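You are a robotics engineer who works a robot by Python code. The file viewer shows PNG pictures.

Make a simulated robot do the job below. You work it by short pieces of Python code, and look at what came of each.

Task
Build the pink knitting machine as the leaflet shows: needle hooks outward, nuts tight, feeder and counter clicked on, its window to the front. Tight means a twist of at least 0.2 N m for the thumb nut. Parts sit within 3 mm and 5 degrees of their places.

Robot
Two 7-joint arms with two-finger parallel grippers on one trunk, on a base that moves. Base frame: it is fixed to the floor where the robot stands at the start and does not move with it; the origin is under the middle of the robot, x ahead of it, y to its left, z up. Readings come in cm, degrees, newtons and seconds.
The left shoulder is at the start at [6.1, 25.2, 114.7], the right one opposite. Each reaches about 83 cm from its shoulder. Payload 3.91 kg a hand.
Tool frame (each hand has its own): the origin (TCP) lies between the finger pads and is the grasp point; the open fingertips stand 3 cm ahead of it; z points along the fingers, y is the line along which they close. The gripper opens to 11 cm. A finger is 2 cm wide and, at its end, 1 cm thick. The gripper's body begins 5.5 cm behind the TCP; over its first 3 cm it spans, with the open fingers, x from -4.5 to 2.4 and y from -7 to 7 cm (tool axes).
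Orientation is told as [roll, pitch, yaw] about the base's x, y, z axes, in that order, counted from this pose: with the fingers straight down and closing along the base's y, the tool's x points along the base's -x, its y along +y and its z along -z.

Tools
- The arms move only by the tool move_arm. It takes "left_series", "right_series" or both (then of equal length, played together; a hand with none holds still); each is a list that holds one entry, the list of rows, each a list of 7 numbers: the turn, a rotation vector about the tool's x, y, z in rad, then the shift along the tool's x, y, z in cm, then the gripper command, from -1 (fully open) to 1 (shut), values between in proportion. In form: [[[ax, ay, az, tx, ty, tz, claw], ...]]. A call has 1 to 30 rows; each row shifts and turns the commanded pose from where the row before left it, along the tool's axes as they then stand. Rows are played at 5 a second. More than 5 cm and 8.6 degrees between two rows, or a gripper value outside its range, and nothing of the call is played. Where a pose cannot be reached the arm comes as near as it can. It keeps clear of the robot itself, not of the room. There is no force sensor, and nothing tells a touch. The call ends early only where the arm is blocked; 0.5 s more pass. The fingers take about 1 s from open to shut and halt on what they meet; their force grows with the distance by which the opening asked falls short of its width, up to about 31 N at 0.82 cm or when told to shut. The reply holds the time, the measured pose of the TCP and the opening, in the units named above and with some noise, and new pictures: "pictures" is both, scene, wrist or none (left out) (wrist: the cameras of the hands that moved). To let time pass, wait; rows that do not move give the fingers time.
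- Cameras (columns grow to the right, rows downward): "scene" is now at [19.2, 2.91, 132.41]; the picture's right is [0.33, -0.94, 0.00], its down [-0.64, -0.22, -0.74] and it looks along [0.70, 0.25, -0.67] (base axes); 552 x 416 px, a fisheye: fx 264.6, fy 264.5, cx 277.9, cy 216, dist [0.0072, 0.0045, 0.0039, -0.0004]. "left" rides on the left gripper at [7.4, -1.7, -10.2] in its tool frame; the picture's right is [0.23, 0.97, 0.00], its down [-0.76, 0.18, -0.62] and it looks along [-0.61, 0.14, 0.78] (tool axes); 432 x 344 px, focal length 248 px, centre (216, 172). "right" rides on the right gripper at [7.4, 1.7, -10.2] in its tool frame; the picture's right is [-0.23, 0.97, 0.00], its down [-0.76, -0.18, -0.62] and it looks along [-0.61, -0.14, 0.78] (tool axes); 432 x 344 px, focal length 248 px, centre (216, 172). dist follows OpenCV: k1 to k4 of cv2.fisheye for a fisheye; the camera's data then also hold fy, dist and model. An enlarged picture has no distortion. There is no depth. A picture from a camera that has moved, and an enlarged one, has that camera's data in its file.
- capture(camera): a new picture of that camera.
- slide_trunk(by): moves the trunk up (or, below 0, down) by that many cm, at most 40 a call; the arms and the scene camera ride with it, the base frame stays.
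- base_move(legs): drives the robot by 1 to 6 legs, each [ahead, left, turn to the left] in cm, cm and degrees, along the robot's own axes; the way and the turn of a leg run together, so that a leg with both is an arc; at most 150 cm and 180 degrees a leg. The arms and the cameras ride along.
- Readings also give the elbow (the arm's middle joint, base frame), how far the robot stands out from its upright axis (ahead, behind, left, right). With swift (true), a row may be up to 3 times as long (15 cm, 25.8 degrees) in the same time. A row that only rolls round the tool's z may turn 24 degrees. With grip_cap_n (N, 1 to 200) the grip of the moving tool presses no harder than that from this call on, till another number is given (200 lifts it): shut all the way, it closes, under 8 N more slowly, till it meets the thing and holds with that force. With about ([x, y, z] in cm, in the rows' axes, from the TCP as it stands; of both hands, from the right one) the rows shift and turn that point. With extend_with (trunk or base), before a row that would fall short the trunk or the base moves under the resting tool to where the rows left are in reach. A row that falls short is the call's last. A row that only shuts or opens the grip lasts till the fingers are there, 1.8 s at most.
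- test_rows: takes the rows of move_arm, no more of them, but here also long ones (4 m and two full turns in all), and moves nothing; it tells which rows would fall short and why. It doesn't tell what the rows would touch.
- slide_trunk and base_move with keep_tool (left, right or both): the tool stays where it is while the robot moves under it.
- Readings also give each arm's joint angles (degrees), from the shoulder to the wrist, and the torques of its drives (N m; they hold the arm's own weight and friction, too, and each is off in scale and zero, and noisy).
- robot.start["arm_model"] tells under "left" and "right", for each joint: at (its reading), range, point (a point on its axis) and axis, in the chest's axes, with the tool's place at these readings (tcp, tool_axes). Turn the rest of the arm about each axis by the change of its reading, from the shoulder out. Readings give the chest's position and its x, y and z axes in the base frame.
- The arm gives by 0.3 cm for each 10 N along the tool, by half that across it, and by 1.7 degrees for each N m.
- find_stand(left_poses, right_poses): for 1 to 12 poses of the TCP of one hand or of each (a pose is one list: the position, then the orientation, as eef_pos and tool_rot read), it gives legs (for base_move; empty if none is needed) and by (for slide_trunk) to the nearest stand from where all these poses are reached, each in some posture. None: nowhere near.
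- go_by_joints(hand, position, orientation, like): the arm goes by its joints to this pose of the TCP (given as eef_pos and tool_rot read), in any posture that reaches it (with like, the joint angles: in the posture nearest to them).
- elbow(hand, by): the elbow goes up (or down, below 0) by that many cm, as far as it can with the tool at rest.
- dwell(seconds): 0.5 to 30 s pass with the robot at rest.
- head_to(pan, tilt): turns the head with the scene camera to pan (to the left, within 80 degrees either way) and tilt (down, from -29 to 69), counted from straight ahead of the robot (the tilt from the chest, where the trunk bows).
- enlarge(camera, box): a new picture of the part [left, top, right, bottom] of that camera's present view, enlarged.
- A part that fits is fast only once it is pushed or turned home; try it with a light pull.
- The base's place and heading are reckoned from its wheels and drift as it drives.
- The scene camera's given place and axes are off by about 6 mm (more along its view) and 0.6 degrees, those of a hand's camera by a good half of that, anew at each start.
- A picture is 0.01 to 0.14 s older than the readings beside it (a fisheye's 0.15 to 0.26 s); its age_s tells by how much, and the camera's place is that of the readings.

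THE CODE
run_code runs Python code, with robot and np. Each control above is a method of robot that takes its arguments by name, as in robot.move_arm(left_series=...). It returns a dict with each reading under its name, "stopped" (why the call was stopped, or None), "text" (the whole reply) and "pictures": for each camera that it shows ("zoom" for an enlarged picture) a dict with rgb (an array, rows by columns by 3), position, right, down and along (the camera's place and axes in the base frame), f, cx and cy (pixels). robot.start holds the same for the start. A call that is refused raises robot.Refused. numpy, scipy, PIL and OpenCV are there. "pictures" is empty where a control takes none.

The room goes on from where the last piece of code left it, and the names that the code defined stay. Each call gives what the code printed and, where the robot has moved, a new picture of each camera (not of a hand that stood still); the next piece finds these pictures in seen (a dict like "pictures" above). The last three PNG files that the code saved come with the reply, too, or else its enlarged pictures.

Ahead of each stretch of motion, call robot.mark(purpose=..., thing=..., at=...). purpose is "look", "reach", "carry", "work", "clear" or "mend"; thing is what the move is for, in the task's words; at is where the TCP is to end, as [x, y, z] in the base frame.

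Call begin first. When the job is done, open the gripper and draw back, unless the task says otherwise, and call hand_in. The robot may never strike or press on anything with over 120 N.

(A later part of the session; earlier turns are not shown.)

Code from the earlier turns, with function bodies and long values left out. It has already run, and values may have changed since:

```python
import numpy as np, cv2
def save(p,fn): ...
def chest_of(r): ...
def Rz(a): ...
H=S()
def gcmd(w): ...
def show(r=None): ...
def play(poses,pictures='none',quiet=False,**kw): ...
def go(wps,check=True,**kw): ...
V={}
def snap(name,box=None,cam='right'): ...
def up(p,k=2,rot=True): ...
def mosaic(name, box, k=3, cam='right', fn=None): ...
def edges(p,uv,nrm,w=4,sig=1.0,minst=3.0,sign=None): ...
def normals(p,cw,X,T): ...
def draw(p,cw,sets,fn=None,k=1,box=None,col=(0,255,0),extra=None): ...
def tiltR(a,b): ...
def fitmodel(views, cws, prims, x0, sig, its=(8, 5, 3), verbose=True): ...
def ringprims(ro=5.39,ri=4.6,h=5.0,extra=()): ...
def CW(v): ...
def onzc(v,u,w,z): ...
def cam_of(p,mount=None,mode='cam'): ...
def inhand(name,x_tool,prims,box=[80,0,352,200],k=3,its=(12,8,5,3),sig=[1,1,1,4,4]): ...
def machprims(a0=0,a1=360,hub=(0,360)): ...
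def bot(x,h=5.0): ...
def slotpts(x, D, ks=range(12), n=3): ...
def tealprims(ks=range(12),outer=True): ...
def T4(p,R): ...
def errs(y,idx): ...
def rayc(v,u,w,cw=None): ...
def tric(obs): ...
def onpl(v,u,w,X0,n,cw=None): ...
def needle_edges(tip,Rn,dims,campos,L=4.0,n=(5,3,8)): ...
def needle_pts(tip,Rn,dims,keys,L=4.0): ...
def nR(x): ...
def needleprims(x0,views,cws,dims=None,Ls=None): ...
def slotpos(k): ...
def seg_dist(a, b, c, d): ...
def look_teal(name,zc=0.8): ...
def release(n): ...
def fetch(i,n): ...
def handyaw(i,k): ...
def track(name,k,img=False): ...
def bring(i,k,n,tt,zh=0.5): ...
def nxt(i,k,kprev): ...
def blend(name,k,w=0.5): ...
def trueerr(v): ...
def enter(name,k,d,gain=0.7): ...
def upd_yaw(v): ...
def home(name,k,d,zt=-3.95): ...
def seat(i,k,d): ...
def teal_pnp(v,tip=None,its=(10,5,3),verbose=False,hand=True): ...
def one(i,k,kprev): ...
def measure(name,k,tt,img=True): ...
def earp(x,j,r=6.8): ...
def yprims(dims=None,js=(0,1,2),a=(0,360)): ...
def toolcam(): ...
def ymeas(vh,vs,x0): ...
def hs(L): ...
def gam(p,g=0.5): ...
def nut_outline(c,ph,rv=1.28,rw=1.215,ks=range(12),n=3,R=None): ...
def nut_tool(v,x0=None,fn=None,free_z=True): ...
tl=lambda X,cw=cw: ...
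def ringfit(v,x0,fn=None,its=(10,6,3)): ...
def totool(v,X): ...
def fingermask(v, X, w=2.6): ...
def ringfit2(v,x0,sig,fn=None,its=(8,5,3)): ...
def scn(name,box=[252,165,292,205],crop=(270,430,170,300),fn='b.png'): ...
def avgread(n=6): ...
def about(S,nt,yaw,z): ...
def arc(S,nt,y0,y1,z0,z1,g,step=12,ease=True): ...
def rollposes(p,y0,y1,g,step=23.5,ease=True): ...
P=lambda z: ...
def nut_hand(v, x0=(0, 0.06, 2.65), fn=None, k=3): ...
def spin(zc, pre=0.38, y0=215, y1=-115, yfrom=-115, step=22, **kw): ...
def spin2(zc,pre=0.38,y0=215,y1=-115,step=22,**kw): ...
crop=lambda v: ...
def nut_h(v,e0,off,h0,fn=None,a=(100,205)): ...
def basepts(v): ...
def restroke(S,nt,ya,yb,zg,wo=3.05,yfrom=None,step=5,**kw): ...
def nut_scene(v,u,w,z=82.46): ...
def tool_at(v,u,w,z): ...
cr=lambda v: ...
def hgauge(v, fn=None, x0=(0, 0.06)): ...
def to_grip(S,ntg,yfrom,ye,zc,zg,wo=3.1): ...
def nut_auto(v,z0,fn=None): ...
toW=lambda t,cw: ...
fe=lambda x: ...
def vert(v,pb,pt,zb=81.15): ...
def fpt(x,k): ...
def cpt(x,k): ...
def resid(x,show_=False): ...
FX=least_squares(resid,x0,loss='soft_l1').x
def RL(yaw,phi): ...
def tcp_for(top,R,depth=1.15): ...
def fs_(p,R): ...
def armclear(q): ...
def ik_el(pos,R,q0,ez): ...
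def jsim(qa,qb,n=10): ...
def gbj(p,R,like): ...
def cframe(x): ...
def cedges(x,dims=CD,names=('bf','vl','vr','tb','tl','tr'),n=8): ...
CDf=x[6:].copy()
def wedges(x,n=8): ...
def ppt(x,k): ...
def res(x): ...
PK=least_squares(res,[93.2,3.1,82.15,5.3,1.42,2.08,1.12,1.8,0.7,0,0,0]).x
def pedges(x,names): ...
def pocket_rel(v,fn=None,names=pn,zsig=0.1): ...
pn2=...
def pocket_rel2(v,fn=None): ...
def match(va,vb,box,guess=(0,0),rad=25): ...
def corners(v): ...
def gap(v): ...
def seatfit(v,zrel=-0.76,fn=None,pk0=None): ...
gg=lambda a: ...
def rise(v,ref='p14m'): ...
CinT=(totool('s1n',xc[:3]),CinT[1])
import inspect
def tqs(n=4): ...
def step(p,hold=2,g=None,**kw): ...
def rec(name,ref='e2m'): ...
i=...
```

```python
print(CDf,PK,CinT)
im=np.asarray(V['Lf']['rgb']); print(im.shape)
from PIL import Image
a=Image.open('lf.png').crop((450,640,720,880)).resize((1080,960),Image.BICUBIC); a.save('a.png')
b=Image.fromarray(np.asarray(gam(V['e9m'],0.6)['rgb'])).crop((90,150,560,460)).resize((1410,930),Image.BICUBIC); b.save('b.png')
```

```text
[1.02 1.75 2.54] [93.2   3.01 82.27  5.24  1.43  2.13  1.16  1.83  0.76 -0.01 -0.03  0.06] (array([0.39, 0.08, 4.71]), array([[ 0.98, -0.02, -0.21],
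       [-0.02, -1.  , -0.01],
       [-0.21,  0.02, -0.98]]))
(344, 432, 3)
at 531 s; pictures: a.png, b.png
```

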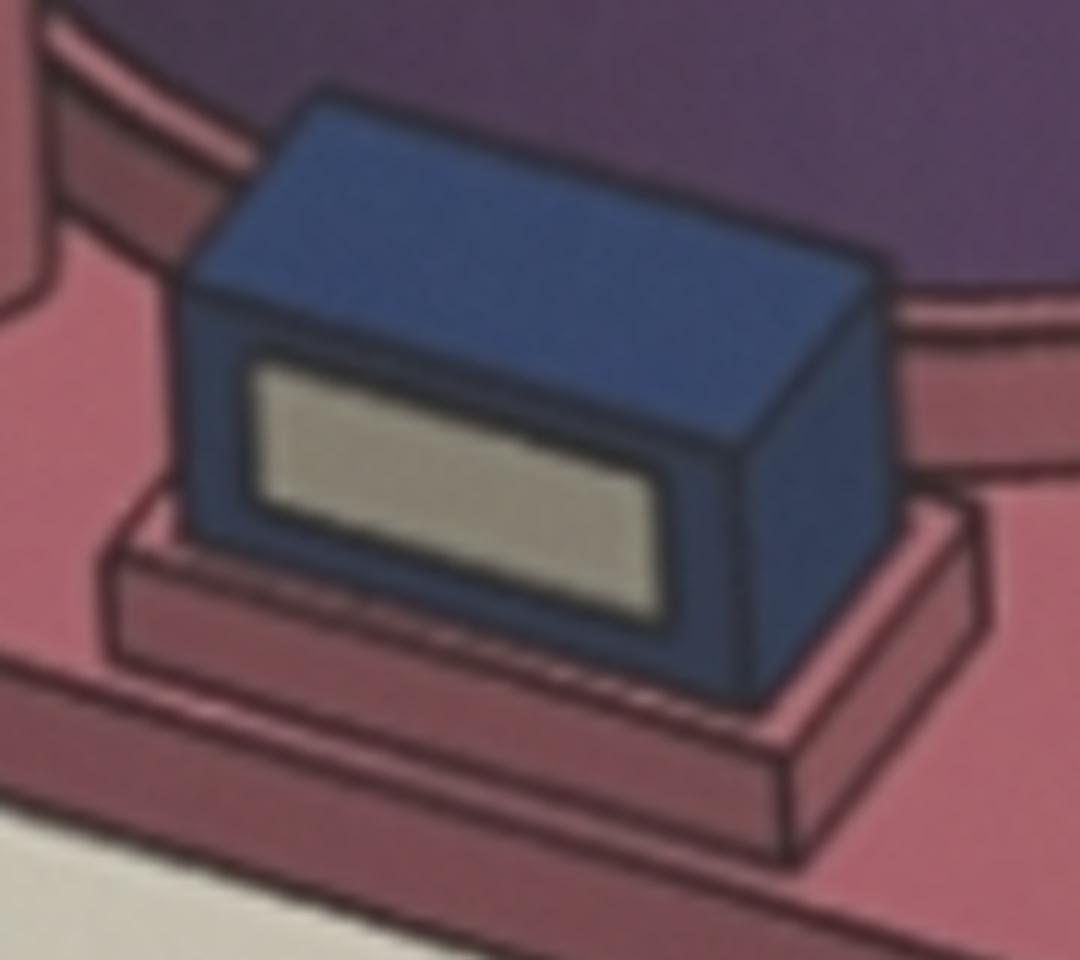

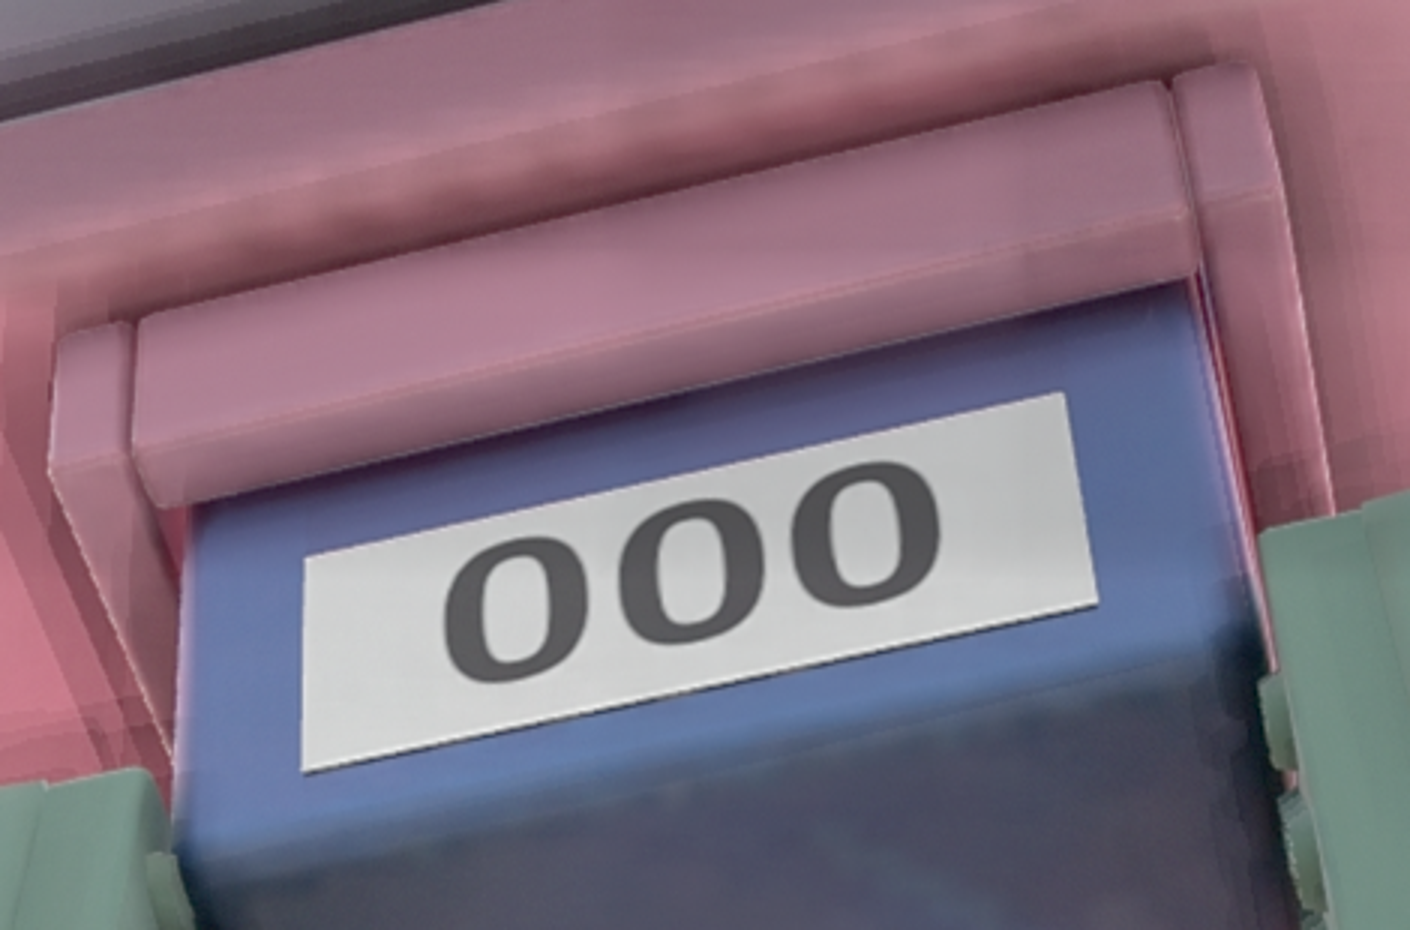

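```python
robot.mark(purpose='work',thing='counter',at=[93.84,3.12,85.0])
step([93.82,3.12,85.0],hold=3); rec('e10m')
step([93.86,3.12,86.3],hold=2); rec('e11m')
```

```text
e10m 532.2 cmd [93.82  3.12 85.  ] pos [93.99, 3.13, 86.34] w 3.5 tq [6.44, -1.37, 1.68, 0.01, 0.31, 1.54, -0.01] win [0.8 3.6] pocket [-1.  37.4] [-13.6  40.5]
e11m 533.3 cmd [93.86  3.12 86.3 ] pos [93.97, 3.13, 86.34] w 3.5 tq [16.0, -0.49, 5.8, -1.86, 0.29, -0.72, -0.02] win [0.7 3.6] pocket [-1.1 37.2] [-13.8  40.3]
at 533 s; pictures: scene, tmp.png
```

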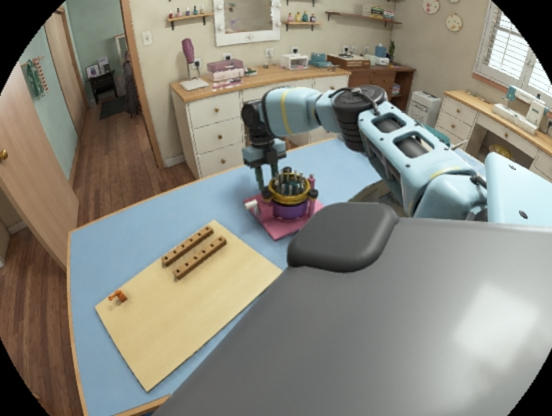

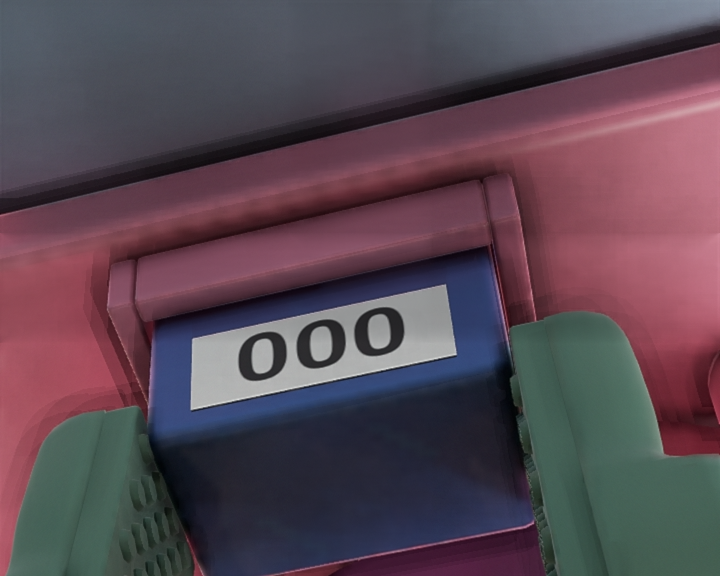

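```python
robot.mark(purpose='work',thing='counter',at=[93.86,3.12,86.8])
step([93.86,3.12,86.35],hold=1,grip_cap_n=3); rec('e12m')
step([93.86,3.12,86.6],hold=2); rec('e13m')
step([93.86,3.12,86.8],hold=2); rec('e14m')
```

```text
e12m 533.8 cmd [93.86  3.12 86.35] pos [93.96, 3.13, 86.34] w 3.53 tq [16.24, -0.52, 5.58, -2.38, 0.29, -0.8, -0.06] win [1.  3.3] pocket [-1.2 37.3] [-13.8  40.3]
e13m 534.5 cmd [93.86  3.12 86.6 ] pos [93.83, 3.17, 86.4] w 3.58 tq [17.71, 0.11, 6.51, -2.32, 0.29, -0.66, 0.01] win [ 0.2 -0.1] pocket [-1.8 33.9] [-14.3  36.9]
e14m 535.3 cmd [93.86  3.12 86.8 ] pos [93.88, 3.07, 86.78] w 3.6 tq [17.7, -1.29, 6.12, -2.35, 0.37, -0.44, 0.06] win [ -1. -19.] pocket [-5.1 18.3] [-13.3  20.6]
at 535 s; pictures: scene, right, tmp.png
```

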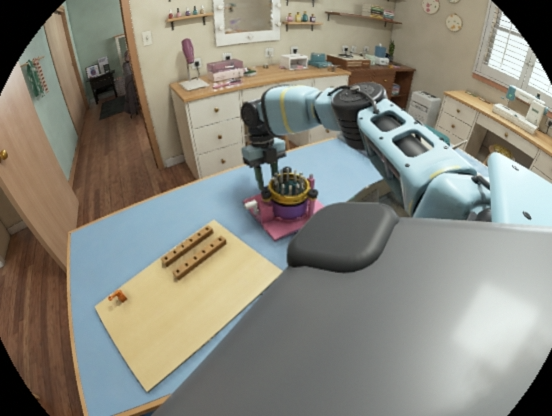

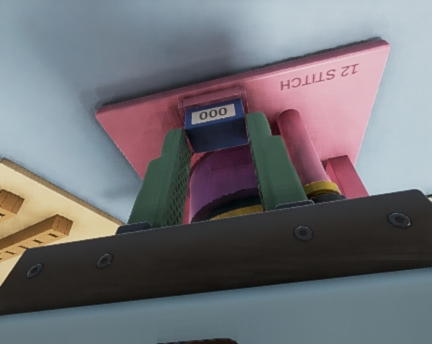

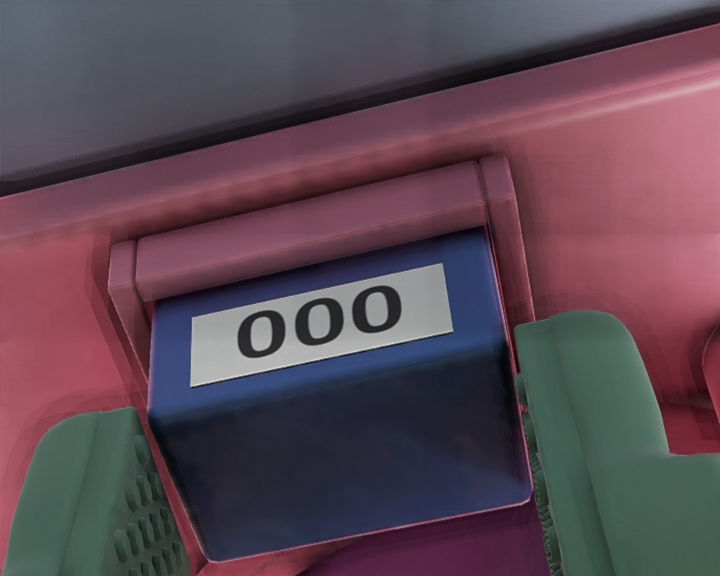

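```python
robot.mark(purpose='work',thing='counter',at=[93.84,3.12,86.4])
play([(np.array([93.86,3.12,86.8]),H.R,gcmd(4.0)),(np.array([93.85,3.12,86.4]),H.R,gcmd(4.0)),(np.array([93.84,3.12,85.95]),H.R,gcmd(4.0))],quiet=True,grip_cap_n=4); rec('e15m')
play([(H.pos,H.R,1.0)],quiet=True); rec('e16m')
step([93.84,3.12,86.2],hold=2); rec('e17m')
step([93.84,3.12,86.45],hold=2); rec('e18m')
```

```text
e15m 536.5 cmd [93.84  3.12 85.95] pos [93.79, 3.15, 85.91] w 3.98 tq [16.9, -0.54, 5.57, -2.75, -0.06, -0.21, -0.08] win [ 7.5 19.8] pocket [ 9.8 47.4] [-12.7  52.5]
e16m 537.3 cmd [93.84  3.12 85.95] pos [93.79, 3.11, 85.9] w 3.53 tq [16.83, -0.39, 5.71, -2.64, 0.08, -0.15, -0.04] win [-0.5 21.5] pocket [ 5.2 48.4] [-17.1  53.6]
e17m 538.0 cmd [93.84  3.12 86.2 ] pos [93.89, 3.11, 86.0] w 3.53 tq [17.36, 0.33, 5.72, -2.85, 0.11, -0.22, -0.02] win [-0.5 21.5] pocket [ 3.8 41.5] [-16.3  46.1]
e18m 538.7 cmd [93.84  3.12 86.45] pos [93.85, 3.04, 86.47] w 3.53 tq [17.39, -0.5, 6.25, -3.85, -0.05, 0.01, 0.0] win [-0.3 21.4] pocket [-4.3 29. ] [-18.5  32.2]
at 539 s; pictures: scene, right, tmp.png
```

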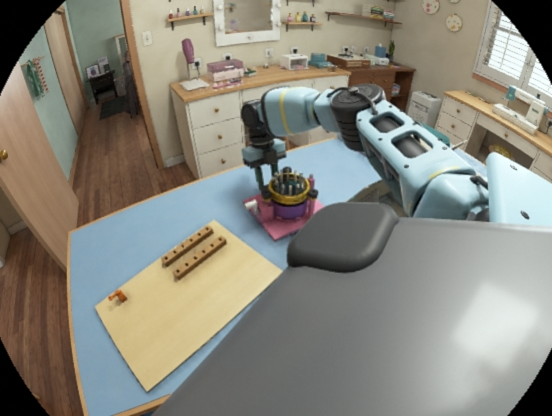

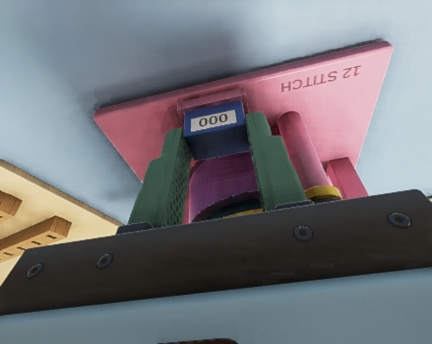

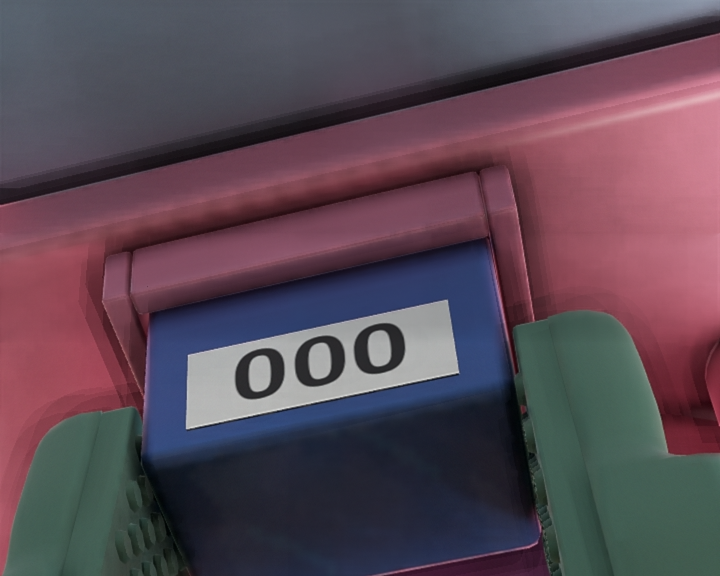

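```python
robot.mark(purpose='mend',thing='counter',at=[93.84,3.12,86.45])
play([(H.pos,H.R,gcmd(4.1))]*3,quiet=True); rec('e19m')
for v in ['e9m','e11m','e15m','e16m','e18m','e19m']:
    seatfit(v)
```

```text
e19m 539.7 cmd [93.84  3.12 86.45] pos [93.86, 3.05, 86.48] w 4.06 tq [17.22, 0.18, 5.51, -2.73, -0.03, -0.2, -0.06] win [-2.6 -5.3] pocket [-3.9 29.2] [-17.7  32.5]
e9m counter-pocket (u,v) [0.03 0.01] yaw -0.49 sc 0.47
e11m counter-pocket (u,v) [0.03 0.01] yaw -0.54 sc 0.42
e15m counter-pocket (u,v) [0.03 0.01] yaw -0.54 sc 0.56
e16m counter-pocket (u,v) [0.03 0.04] yaw -0.56 sc 0.56
e18m counter-pocket (u,v) [-0.34  0.01] yaw -0.21 sc 0.85
e19m counter-pocket (u,v) [-0.18  0.03] yaw 0.22 sc 0.79
at 540 s; pictures: scene, right, tmp.png
```

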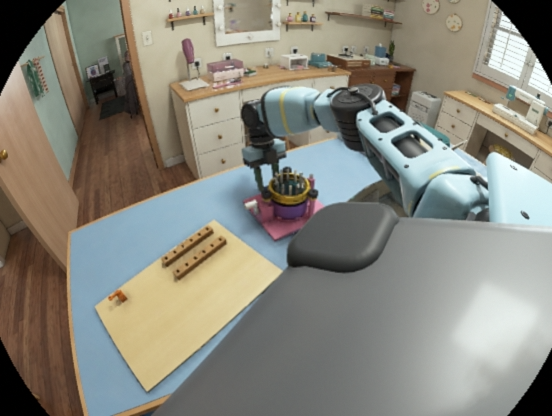

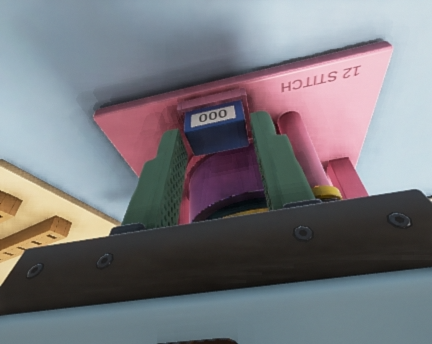

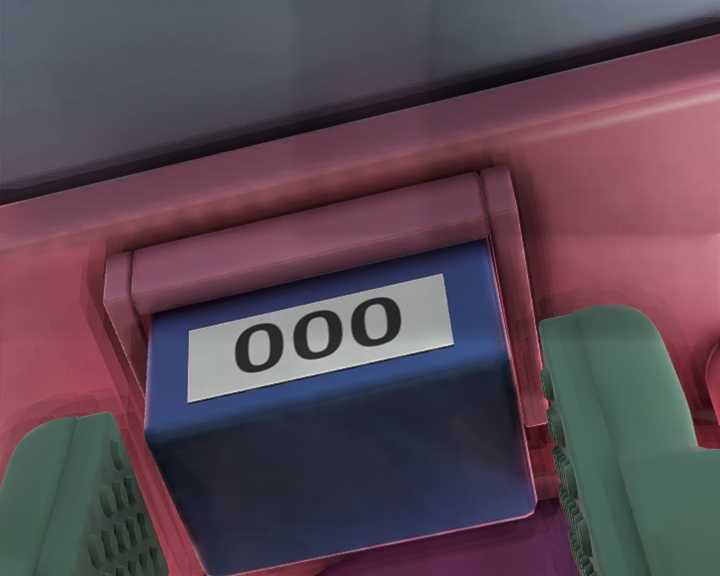

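```python
def seatfit2(v,zrel=-0.76,fn=None):
    g=v+'g'; V[g]=gam(V[v],0.6); cw=CW(v); im=np.asarray(V[v]['rgb']).astype(float)
    mk=((im.min(2)>0.55*np.percentile(im.min(2),99))&(im.max(2)-im.min(2)<30)).astype(np.uint8)
    n,lab,st,ce=cv2.connectedComponentsWithStats(cv2.morphologyEx(mk,cv2.MORPH_CLOSE,np.ones((5,5),np.uint8)))
    k=[i for i in range(1,n) if 200<st[i,2]<330 and 90<st[i,3]<170]; k=max(k,key=lambda i:st[i,4]); ys,xs=np.nonzero(lab==k)
    cen=np.array([(xs.min()+xs.max()+1)/2,(ys.min()+ys.max()+1)/2])
    zr=82.29; Wc=onzc(v,*cen,zr+zrel+1.62); c=Wc-Rz(5.3)@np.array([1.03,0,1.62])
    xc=fitmodel([g],[cw],[(wedges,)],[*c,0,0,5.3],[.3,.3,.001,.01,.01,.5],its=(8,4,3),verbose=False)
    names=[(('ob',1,1),('ob',1,-1),0.1,0.9,10),(('it',1,1),('it',1,-1),0.15,0.85,10),(('ob',1,1),('ot',1,1),0.2,0.8,4),(('ob',1,-1),('ot',1,-1),0.2,0.8,4),(('ot',1,-1),('ot',-1,-1),0.03,0.2,3),(('ot',1,1),('ot',-1,1),0.03,0.15,3)]
    out=[]
    for dx in (-0.1,-0.05,0,0.05,0.1,0.2,0.3):
        xp=fitmodel([g],[cw],[(lambda x:pedges(x,names),)],[xc[0]+dx,xc[1],zr,5.3],[.3,.3,.001,.5],its=(6,4,3),verbose=False)
        X,T=pedges(xp,names); uv,nr=normals(V[g],cw,X,T); e_,ok=edges(V[g],uv,nr,4,minst=1); sc=np.where(ok,np.minimum(np.abs(((uv-e_)*nr).sum(1)),3),3).mean()
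        d=(Rz(-5.3)@(xc[:3]-xp[:3]))[:2]; out.append((round(sc,2),round(float(d[0]),3),round(float(d[1]),3),round(float(xc[5]-xp[3]),2)))
    print(v,sorted(set(out))[:4])
for v in ['e9m','e11m','e12m','e13m','e14m','e15m','e16m','e17m','e19m','p7m','p10m','p11m','p12m','p14m','p17m']:
    try: seatfit2(v)
    except Exception as e: print(v,e)
seatfit('e19m',fn='a.png');
```

```text
e9m [(np.float64(0.47), 0.028, 0.009, -0.49), (np.float64(0.55), 0.092, 0.006, -0.44), (np.float64(0.93), -0.189, 0.001, -0.57), (np.float64(1.13), -0.118, -0.006, 0.01)]
e11m [(np.float64(0.42), 0.025, 0.014, -0.54), (np.float64(0.85), -0.194, 0.007, -0.42), (np.float64(1.26), -0.126, 0.014, -0.78), (np.float64(1.36), -0.334, -0.008, -0.39)]
e12m [(np.float64(0.37), 0.025, 0.014, -0.55), (np.float64(0.73), -0.194, 0.009, -0.49), (np.float64(1.2), -0.124, 0.013, -0.69), (np.float64(1.39), -0.334, -0.012, -0.37)]
e13m [(np.float64(0.57), 0.017, 0.007, -0.26), (np.float64(0.63), -0.199, -0.001, -0.26), (np.float64(1.01), 0.086, 0.01, -0.33), (np.float64(1.11), -0.127, -0.001, -0.18)]
e14m [(np.float64(0.7), -0.014, 0.006, -0.24), (np.float64(0.73), -0.019, 0.006, -0.42), (np.float64(0.79), -0.229, -0.003, -0.24), (np.float64(1.12), 0.055, 0.01, -0.27)]
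e15m [(np.float64(0.56), 0.026, 0.01, -0.54), (np.float64(0.56), 0.026, 0.011, -0.54), (np.float64(0.9), -0.193, 0.009, -0.51), (np.float64(1.35), -0.116, 0.005, -0.5)]
e16m [(np.float64(0.56), 0.03, 0.045, -0.56), (np.float64(0.74), 0.093, 0.044, -0.59), (np.float64(0.88), -0.188, 0.042, -0.56), (np.float64(1.33), -0.113, 0.036, -0.33)]
e17m [(np.float64(0.38), -0.07, 0.042, -0.37), (np.float64(0.82), -0.006, 0.043, -0.4), (np.float64(0.89), -0.286, 0.033, -0.33), (np.float64(1.03), 0.076, 0.042, -0.17)]
e19m [(np.float64(0.79), -0.176, 0.032, 0.22), (np.float64(0.91), 0.04, -0.006, 0.28), (np.float64(1.25), -0.107, 0.003, -0.16), (np.float64(1.58), -0.322, 0.022, 0.2)]
p7m [(np.float64(0.51), 0.067, 0.063, -0.14), (np.float64(0.51), 0.067, 0.063, -0.13), (np.float64(0.81), -0.151, -0.016, -0.09), (np.float64(0.94), -0.15, 0.052, -0.11)]
p10m [(np.float64(0.29), 0.038, 0.01, -0.46), (np.float64(0.96), -0.18, 0.008, -0.55), (np.float64(1.17), -0.093, 0.004, -0.24), (np.float64(1.28), -0.015, 0.007, -0.36)]
p11m [(np.float64(0.32), 0.037, 0.007, -0.42), (np.float64(1.09), -0.097, -0.002, -0.14), (np.float64(1.11), -0.179, 0.004, -0.41), (np.float64(1.25), -0.015, 0.006, -0.38)]
p12m [(np.float64(0.42), 0.02, 0.008, -0.41), (np.float64(0.72), -0.197, -0.001, -0.35), (np.float64(1.0), 0.044, -0.013, 0.7), (np.float64(1.19), 0.001, 0.026, -1.32)]
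p14m [(np.float64(0.36), 0.026, 0.009, -0.47), (np.float64(0.69), -0.193, 0.002, -0.38), (np.float64(1.41), -0.115, 0.007, -0.48), (np.float64(1.68), -0.337, 0.006, -0.33)]
p17m [(np.float64(0.43), 0.036, 0.008, -0.39), (np.float64(0.91), -0.182, 0.006, -0.72), (np.float64(1.12), -0.099, 0.004, -0.36), (np.float64(1.17), -0.017, 0.009, -0.43)]
e19m counter-pocket (u,v) [-0.18  0.03] yaw 0.22 sc 0.79
at 540 s; pictures: a.png
```

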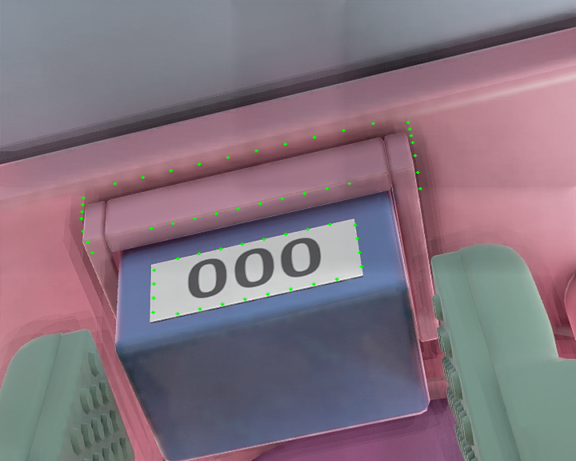

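```python
PN=[(('ob',1,1),('ob',1,-1),0.1,0.9,14),(('it',1,1),('it',1,-1),0.12,0.88,14),(('ob',1,1),('ot',1,1),0.2,0.8,5),(('ob',1,-1),('ot',1,-1),0.2,0.8,5),(('ot',1,-1),('ot',-1,-1),0.03,0.3,5),(('ot',1,1),('ot',-1,1),0.03,0.2,4)]
def seat3(v,fn=None,zrel=-0.76):
    g=v+'g'; V[g]=gam(V[v],0.6); cw=CW(v); im=np.asarray(V[v]['rgb']).astype(float)
    mk=((im.min(2)>0.55*np.percentile(im.min(2),99))&(im.max(2)-im.min(2)<30)).astype(np.uint8)
    n,lab,st,ce=cv2.connectedComponentsWithStats(cv2.morphologyEx(mk,cv2.MORPH_CLOSE,np.ones((5,5),np.uint8)))
    k=[i for i in range(1,n) if 200<st[i,2]<330 and 90<st[i,3]<170]; k=max(k,key=lambda i:st[i,4]); ys,xs=np.nonzero(lab==k)
    cen=np.array([(xs.min()+xs.max()+1)/2,(ys.min()+ys.max()+1)/2])
    zr=82.29; Wc=onzc(v,*cen,zr+zrel+1.62); c=Wc-Rz(5.3)@np.array([1.03,0,1.62])
    xc=fitmodel([g],[cw],[(wedges,)],[*c,0,0,5.3],[.5,.5,.5,.01,.01,2],its=(8,5,3,3),verbose=False)
    out=[]
    for dx in (-0.03,0.03,0.1,0.2,0.3):
        xp=fitmodel([g],[cw],[(lambda x:pedges(x,PN),)],[xc[0]+dx,xc[1],xc[2]-zrel,5.3],[.3,.3,.001,2],its=(5,4,3,3),verbose=False)
        X,T=pedges(xp,PN); uv,nr=normals(V[g],cw,X,T); e_,ok=edges(V[g],uv,nr,4,minst=1); sc=np.where(ok,np.minimum(np.abs(((uv-e_)*nr).sum(1)),3),3).mean()
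        d=(Rz(-5.3)@(xc[:3]-xp[:3]))[:2]; out.append((round(float(sc),2),round(float(d[0]),3),round(float(d[1]),3),round(float(xc[5]-xp[3]),2),xp))
    out.sort(key=lambda a:a[0]); print(v,out[0][:4],'z',round(xc[2],2),'| next',[o[:4] for o in out[1:] if abs(o[1]-out[0][1])>0.03][:1])
    if fn: draw(V[g],cw,[pedges(out[0][4],PN)[0],wedges(xc)[0]],fn,1.5)
for v in ['e3m','e4m','e5m','e6m','e7m','e8m','e9m','e10m','e11m','e12m','e13m','e14m','e15m','e16m','e17m','e18m']+['p%dm'%i for i in range(4,19)]+['q%d'%i for i in range(1,12)]+['r%d'%i for i in range(8)]:
    try: print(V[v]['cmd'][0].round(2),end=' '); seat3(v)
    except Exception as e: print(v,'-')
seat3('e19m','a.png')
```

```text
[93.84  3.12 86.88] e3m (1.12, -0.253, -0.035, -0.26) z 82.17 | next [(1.31, -0.207, -0.048, 0.38)]
[93.84  3.12 86.72] e4m (0.82, -0.164, -0.003, 0.37) z 81.92 | next [(1.21, -0.032, 0.001, 0.4)]
[93.84  3.12 86.58] e5m (0.86, -0.173, -0.002, 0.51) z 82.01 | next [(1.38, -0.04, 0.0, 0.6)]
[93.84  3.12 86.43] e6m (0.54, -0.078, 0.0, 0.25) z 81.82 | next [(0.92, -0.299, 0.002, 0.2)]
[93.84  3.12 86.28] e7m (0.59, 0.025, -0.015, 0.02) z 81.64 | next [(1.06, -0.194, 0.019, -0.05)]
[93.84  3.12 86.13] e8m (0.57, 0.026, -0.015, -0.02) z 81.64 | next [(1.09, -0.194, 0.019, -0.05)]
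[93.84  3.12 85.98] e9m (0.58, 0.026, -0.016, -0.02) z 81.65 | next [(1.04, -0.19, 0.021, -0.18)]
[93.82  3.12 85.  ] e10m (0.58, 0.029, -0.009, -0.14) z 81.67 | next [(0.97, -0.189, 0.026, -0.18)]
[93.86  3.12 86.3 ] e11m (0.6, 0.023, -0.011, -0.06) z 81.66 | next [(1.12, -0.195, 0.026, -0.18)]
[93.86  3.12 86.35] e12m (0.58, 0.023, -0.011, -0.03) z 81.67 | next [(1.12, -0.195, 0.024, -0.07)]
[93.86  3.12 86.6 ] e13m (0.55, 0.021, -0.011, 0.05) z 81.74 | next [(1.06, -0.197, 0.024, 0.01)]
[93.86  3.12 86.8 ] e14m (0.65, 0.024, -0.012, 0.06) z 81.75 | next [(0.85, -0.191, 0.018, 0.24)]
[93.84  3.12 85.95] e15m (0.63, 0.023, -0.014, -0.04) z 81.63 | next [(1.1, -0.194, 0.019, -0.14)]
[93.84  3.12 85.95] e16m (0.62, 0.026, 0.019, -0.02) z 81.63 | next [(1.14, -0.192, 0.01, -0.1)]
[93.84  3.12 86.2 ] e17m (0.57, -0.057, 0.017, -0.07) z 81.83 | next [(0.8, 0.0, 0.02, -0.15)]
[93.84  3.12 86.45] e18m (1.15, -0.232, -0.042, -0.1) z 82.2 | next [(1.51, -0.117, -0.044, 0.07)]
[93.83  3.25 86.09] p4m (0.79, -0.134, 0.03, 0.32) z 81.77 | next [(1.07, -0.346, 0.045, 0.9)]
[93.83  3.23 85.14] p5m (0.56, 0.025, -0.005, 0.43) z 81.75 | next [(1.0, -0.193, 0.029, 0.31)]
[93.86  3.23 86.35] p6m (1.14, -0.311, 0.026, 0.22) z 82.14 | next [(1.24, -0.202, 0.025, 0.32)]
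[93.8   3.2  84.45] p7m (0.71, 0.064, 0.042, 0.44) z 81.59 | next [(1.31, -0.292, 0.045, 0.51)]
[93.72  3.22 83.65] p8m (3.0, 0.03, -0.003, 0.0) z 81.53 | next [(3.0, -0.03, 0.003, 0.0)]
[93.92  3.25 85.65] p9m (3.0, 0.03, -0.003, 1.69) z 81.56 | next [(3.0, -0.03, 0.003, 1.69)]
[93.1   3.12 86.75] p10m (0.56, 0.038, -0.011, -0.06) z 81.69 | next [(1.18, -0.18, 0.027, -0.31)]
[93.05  3.15 84.55] p11m (0.59, 0.04, -0.009, -0.17) z 81.7 | next [(1.22, -0.179, 0.03, -0.43)]
[93.82  3.2  85.95] p12m (0.64, 0.022, -0.013, 0.03) z 81.71 | next [(1.09, -0.196, 0.023, -0.11)]
[93.82  3.2  86.45] p13m (1.08, -0.254, 0.003, 0.03) z 82.24 | next [(1.24, -0.154, -0.002, 0.39)]
[93.79  3.2  84.87] p14m (0.63, 0.025, -0.014, 0.0) z 81.69 | next [(1.12, -0.192, 0.022, -0.13)]
[93.82  3.17 85.97] p15m (0.6, 0.023, -0.011, 0.01) z 81.73 | next [(0.89, -0.194, 0.024, -0.05)]
[93.82  3.17 86.47] p16m (0.96, -0.261, 0.008, -0.17) z 82.04 | next [(1.26, -0.128, 0.008, 0.15)]
[92.95  3.2  84.4 ] p17m (0.52, 0.04, -0.006, -0.23) z 81.72 | next [(1.1, -0.178, 0.031, -0.47)]
[93.82  3.15 86.  ] p18m (0.59, 0.022, -0.014, 0.02) z 81.69 | next [(1.15, -0.196, 0.015, 0.05)]
[93.82  3.18 86.2 ] q1 (0.87, -0.155, 0.008, -0.11) z 81.76 | next [(1.16, -0.1, 0.012, -0.22)]
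[93.82  3.18 86.05] q2 (0.54, -0.016, 0.021, -0.1) z 81.71 | next [(1.1, -0.236, -0.005, -0.19)]
[93.82  3.18 85.92] q3 (0.58, 0.002, 0.022, -0.09) z 81.7 | next [(0.91, -0.216, -0.016, -0.14)]
[93.82  3.18 85.8 ] q4 (0.61, 0.007, 0.025, -0.08) z 81.69 | next [(1.18, -0.21, 0.024, -0.22)]
[93.82  3.18 85.65] q5 (0.57, 0.005, 0.024, -0.01) z 81.7 | next [(1.22, -0.211, 0.022, -0.21)]
[93.82  3.17 85.1 ] q6 (0.57, 0.012, 0.019, 0.09) z 81.64 | next [(1.22, -0.206, 0.019, 0.03)]
[93.82  3.17 85.8 ] q7 (0.54, 0.006, 0.018, 0.17) z 81.65 | next [(1.16, -0.211, 0.017, 0.01)]
[93.82  3.17 85.95] q8 (0.62, -0.002, 0.016, 0.19) z 81.66 | next [(1.0, -0.216, -0.023, 0.43)]
[93.82  3.17 86.05] q9 (0.38, 0.024, 0.0, 0.11) z 81.63 | next [(0.87, -0.193, -0.011, 0.07)]
[93.82  3.17 86.15] q10 (0.55, -0.003, -0.003, 0.09) z 81.74 | next [(1.15, -0.221, -0.012, -0.08)]
[93.82  3.17 86.25] q11 (0.85, -0.231, -0.055, -0.02) z 81.74 | next [(1.08, -0.013, -0.018, 0.15)]
[93.84  3.03 85.9 ] r0 (0.58, 0.024, -0.01, -0.07) z 81.71 | next [(1.17, -0.195, 0.024, -0.19)]
[93.84  3.03 85.9 ] r1 (0.62, 0.024, -0.01, -0.09) z 81.71 | next [(1.12, -0.189, 0.017, 0.14)]
[93.84  3.03 86.1 ] r2 (0.6, 0.024, -0.011, -0.05) z 81.78 | next [(0.99, -0.191, 0.021, -0.02)]
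[93.84  3.03 86.25] r3 (0.56, 0.023, -0.011, -0.04) z 81.78 | next [(1.1, -0.194, 0.022, -0.0)]
[93.84  3.03 86.4 ] r4 (0.6, 0.025, -0.012, -0.06) z 81.64 | next [(1.21, -0.186, 0.017, 0.11)]
[93.84  3.03 86.4 ] r5 (0.58, 0.025, -0.013, -0.03) z 81.63 | next [(1.05, -0.191, 0.02, 0.03)]
[93.84  3.03 86.58] r6 (0.4, -0.029, -0.047, -0.03) z 81.88 | next [(1.46, -0.24, -0.026, 0.41)]
[93.84  3.03 86.75] r7 (0.83, -0.148, 0.073, -0.05) z 82.09 | next [(1.68, -0.315, 0.045, 1.86)]
e19m (0.31, 0.048, 0.016, 0.62) z 81.77 | next [(1.18, -0.17, 0.008, 0.55)]
at 540 s; pictures: a.png
```

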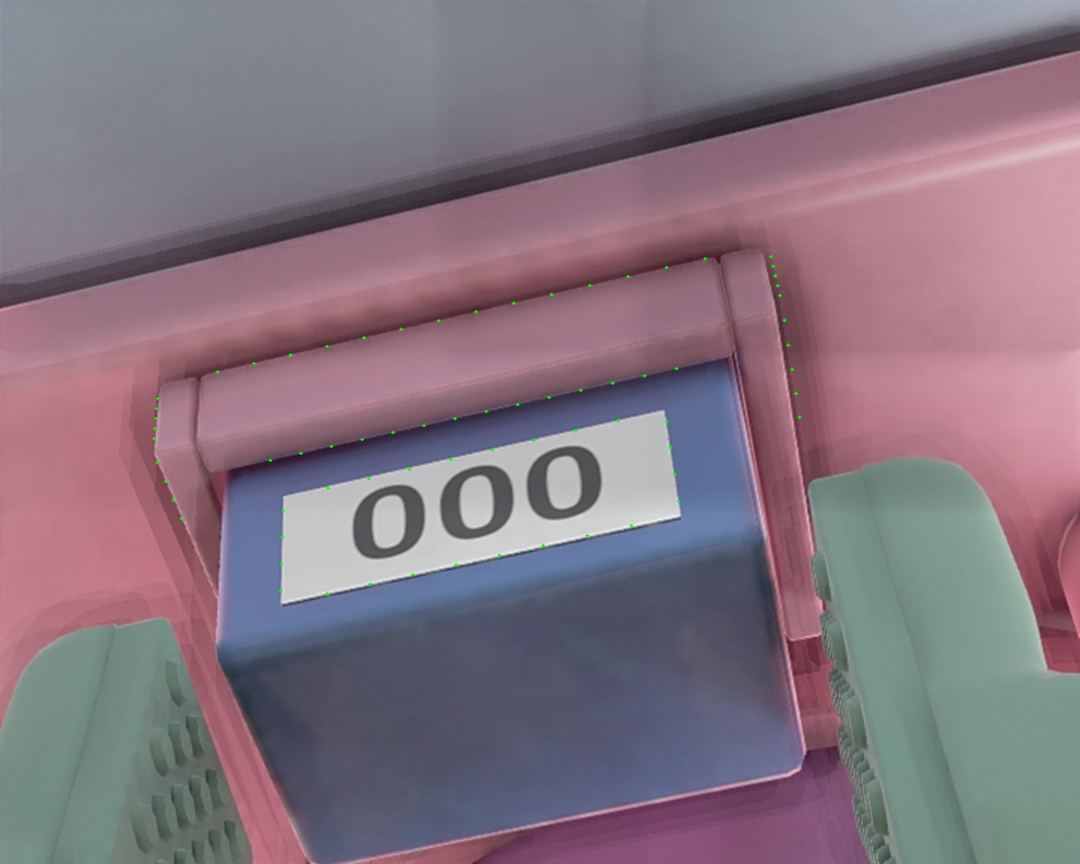

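```python
robot.mark(purpose='work',thing='counter',at=[93.08,3.15,86.9])
go([dict(p=[93.7,3.12,87.6],v=0.8),dict(p=[93.1,3.15,87.6],g=gcmd(0.8),t=3)],quiet=True,grip_cap_n=200); show()
mosaic('e20m',[160,60,280,156],6,fn='tmp.png'); seat3('e20m')
go([dict(p=[93.06,3.15,85.6],v=0.5)],quiet=True); step(H.pos,hold=1); show()
mosaic('e21m',[160,60,280,156],6,fn='tmp.png'); seat3('e21m')
go([dict(p=[93.1,3.15,87.6],v=1.0)],quiet=True); show()
mosaic('e22m',[160,60,280,156],6,fn='tmp.png'); seat3('e22m','a.png')
```

```text
t 541.3 pos [93.15  3.08 87.66] rot [0.0, -12.2, -175.3] grip 0.84 | err [ 0.05 -0.07  0.06] [-0.02  0.2   0.1 ]
   q [119.3, 55.3, -116.8, 52.9, 110.3, -84.0, -163.4] elbow [68.7, -5.05, 114.61] tq [16.86, -0.04, 6.3, -2.8, -0.03, -0.14, -0.06] 
e20m (0.47, 0.059, -0.026, 0.59) z 81.69 | next [(1.16, -0.158, 0.013, 0.45)]
t 543.2 pos [93.01  3.08 86.86] rot [0.1, -11.7, -175.3] grip 0.84 | err [-0.05 -0.07  1.26] [-0.07 -0.31  0.12]
   q [117.8, 55.2, -116.0, 52.6, 109.8, -83.0, -163.3] elbow [68.89, -4.95, 114.19] tq [5.23, -2.59, 1.46, 0.43, 0.59, 1.45, 0.02] 
e21m (0.57, 0.04, -0.009, 0.49) z 81.7 | next [(1.17, -0.007, -0.011, 0.5)]
t 544.4 pos [93.11  3.26 87.61] rot [-0.1, -12.1, -175.3] grip 0.84 | err [0.01 0.11 0.01] [0.09 0.11 0.08]
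   q [118.6, 55.5, -115.4, 53.2, 109.4, -84.2, -162.9] elbow [68.73, -5.29, 114.49] tq [16.21, -0.93, 6.38, -2.79, -0.02, -0.32, -0.09] 
e22m (0.56, 0.039, -0.013, 0.6) z 81.77 | next [(1.13, -0.18, 0.025, 0.41)]
at 544 s; pictures: scene, right, tmp.png, a.png
```

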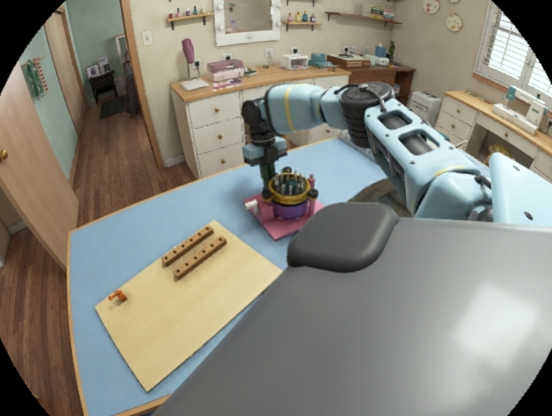

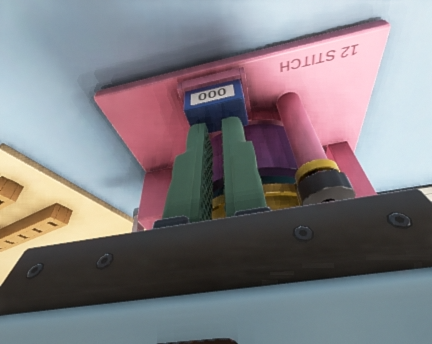

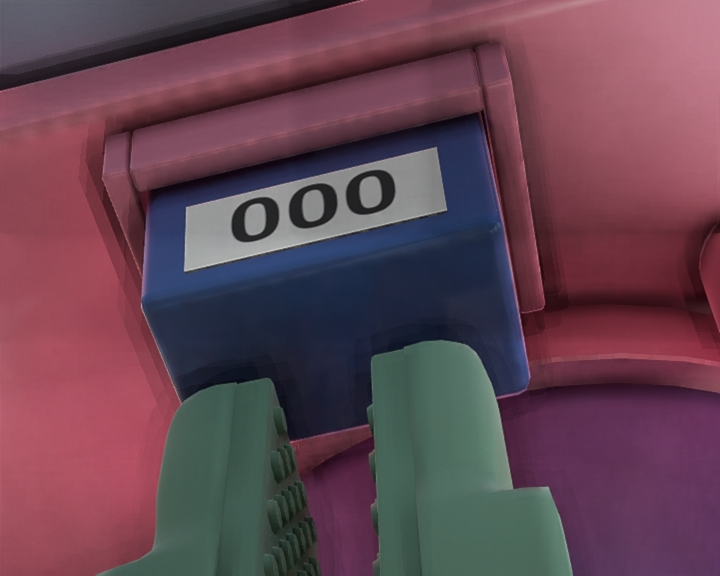

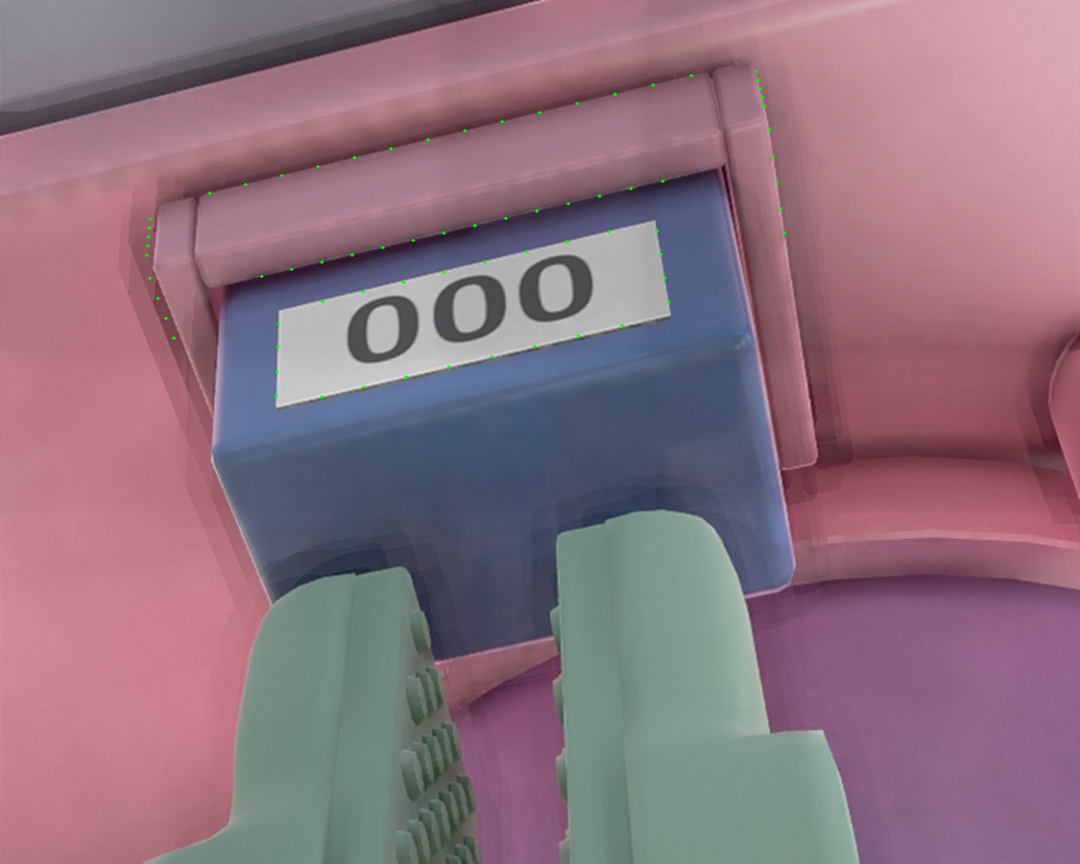

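```python
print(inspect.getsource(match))
def lines(v,fn=None):
    # precise 2-D measures: window corners and the front wall's two seams and edges
    g=v+'g'; V[g]=gam(V[v],0.6); cw=CW(v); im=np.asarray(V[v]['rgb']).astype(float)
    return im
for a,b in [('e20m','e22m'),('e20m','e21m'),('e22m','e21m'),('e22m','p10m'),('e22m','p17m'),('e20m','p10m'),('e21m','p10m'),('e21m','p17m')]:
    im=np.asarray(V[a]['rgb']).astype(float)
    mk=((im.min(2)>0.55*np.percentile(im.min(2),99))&(im.max(2)-im.min(2)<30)).astype(np.uint8)
    n,lab,st,ce=cv2.connectedComponentsWithStats(cv2.morphologyEx(mk,cv2.MORPH_CLOSE,np.ones((5,5),np.uint8)))
    k=[i for i in range(1,n) if 200<st[i,2]<330 and 90<st[i,3]<170]; k=max(k,key=lambda i:st[i,4]); ys,xs=np.nonzero(lab==k)
    cx_,cy_=int((xs.min()+xs.max())/2),int((ys.min()+ys.max())/2)
    dx,dy=cx_-315,cy_-209
    bx=lambda B_:[B_[0]+dx,B_[1]+dy,B_[2]+dx,B_[3]+dy]
    res=[match(a,b,bx(B_),(0,0),rad=48)[0].round(1) for B_ in ([170,195,230,235],[410,138,455,175],[95,122,150,180],[460,52,515,100])]
    print(a,b,'winL,winR,pockL,pockR',res,'| rel',((res[0]+res[1])/2-(res[2]+res[3])/2).round(1))
save(V['e20m'],'a.png'); save(V['e22m'],'b.png')
```

```text
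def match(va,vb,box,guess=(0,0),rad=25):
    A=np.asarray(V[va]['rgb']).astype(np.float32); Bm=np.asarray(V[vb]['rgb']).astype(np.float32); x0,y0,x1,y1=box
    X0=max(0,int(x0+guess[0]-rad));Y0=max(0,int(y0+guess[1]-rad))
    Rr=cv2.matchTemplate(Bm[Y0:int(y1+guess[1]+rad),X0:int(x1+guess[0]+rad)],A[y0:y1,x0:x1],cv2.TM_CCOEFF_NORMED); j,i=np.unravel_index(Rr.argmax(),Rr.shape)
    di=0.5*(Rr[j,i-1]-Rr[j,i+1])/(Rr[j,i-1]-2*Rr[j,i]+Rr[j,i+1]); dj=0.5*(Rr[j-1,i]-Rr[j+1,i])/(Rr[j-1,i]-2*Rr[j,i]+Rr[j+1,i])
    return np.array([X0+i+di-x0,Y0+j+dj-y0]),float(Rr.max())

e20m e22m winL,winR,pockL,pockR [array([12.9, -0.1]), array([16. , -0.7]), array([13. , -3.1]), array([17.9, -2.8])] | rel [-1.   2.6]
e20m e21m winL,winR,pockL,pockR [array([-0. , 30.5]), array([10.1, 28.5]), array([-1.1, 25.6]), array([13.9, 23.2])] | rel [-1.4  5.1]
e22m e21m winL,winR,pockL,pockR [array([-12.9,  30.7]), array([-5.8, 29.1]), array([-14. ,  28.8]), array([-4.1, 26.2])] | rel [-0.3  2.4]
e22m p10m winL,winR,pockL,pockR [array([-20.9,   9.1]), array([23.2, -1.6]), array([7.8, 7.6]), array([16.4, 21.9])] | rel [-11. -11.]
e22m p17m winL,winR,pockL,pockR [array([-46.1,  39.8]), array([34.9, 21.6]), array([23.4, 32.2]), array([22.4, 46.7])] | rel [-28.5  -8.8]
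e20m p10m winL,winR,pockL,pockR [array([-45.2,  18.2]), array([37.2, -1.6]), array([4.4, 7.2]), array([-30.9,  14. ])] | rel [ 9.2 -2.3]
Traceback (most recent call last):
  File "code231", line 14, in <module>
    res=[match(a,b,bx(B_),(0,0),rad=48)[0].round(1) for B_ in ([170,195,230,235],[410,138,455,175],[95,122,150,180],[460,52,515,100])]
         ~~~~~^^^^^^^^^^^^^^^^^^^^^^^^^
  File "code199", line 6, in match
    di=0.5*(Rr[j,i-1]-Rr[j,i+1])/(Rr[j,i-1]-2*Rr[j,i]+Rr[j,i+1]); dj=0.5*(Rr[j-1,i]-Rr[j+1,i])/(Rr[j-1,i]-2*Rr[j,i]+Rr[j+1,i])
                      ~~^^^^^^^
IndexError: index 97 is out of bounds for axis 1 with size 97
at 544 s; pictures: none, as the robot has not moved
```

```python
for p_,R_,r in H.log:
    if 458<r['time']<479: print(r['time'],np.round(p_,1),r['right_tool_rot'],r['right_joint angles'],r['right_elbow'])
ch=chest_of(H.last)
print('FX',FX)
qn=np.array(H.last['right_joint angles'],float); print(qn)
p=snap('fs2',[98,285,135,330],'scene'); save(up(p,2,False),'a.png')
p=snap('fs3',[290,160,330,208],'scene'); save(up(p,2,False),'b.png')
```

```text
458.1 [78.9 -2.6 96.5] [-0.2, -0.1, 9.4] [49.5, 97.7, -27.7, 108.1, 95.3, -84.2, 32.7] [53.99, -20.64, 118.63]
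461.5 [79.3  3.  99.5] [0.4, -0.4, 0.0] [98.0, 86.0, -66.2, 109.6, 91.1, -96.4, 51.0] [57.94, -18.87, 115.01]
465.6 [71.  53.1 88.3] [0.0, -11.9, -68.2] [106.6, -0.8, -89.5, 59.0, 77.0, -96.6, 155.7] [65.64, 26.14, 109.11]
467.6 [71.2 53.3 85.4] [-0.1, -11.8, -68.2] [104.0, -2.0, -90.4, 56.2, 75.2, -94.3, 154.6] [64.85, 26.66, 107.86]
469.0 [71.2 53.3 95.4] [-0.1, -11.8, -68.2] [112.7, -0.3, -85.9, 61.0, 80.7, -103.0, 156.3] [65.84, 26.13, 113.2]
476.6 [93.7  3.2 96.1] [-0.2, -11.8, -174.8] [130.1, 56.1, -117.4, 54.2, 109.2, -93.4, -162.5] [68.56, -5.65, 118.08]
478.6 [93.7  3.2 87.4] [0.0, -12.0, -174.7] [117.8, 54.0, -116.0, 50.3, 110.3, -84.0, -165.1] [69.04, -4.19, 114.2]
FX [ 75.92  48.96 111.27  81.2    0.78   2.34   0.37   3.33   2.3    3.21  71.49  52.59 111.72   1.06   1.76   2.44   0.01  -0.01   0.01  -0.02  -0.03  -0.02
   0.02   0.05  -0.02]
[ 118.6   55.5 -115.4   53.2  109.4  -84.2 -162.9]
at 544 s; pictures: a.png, b.png
```

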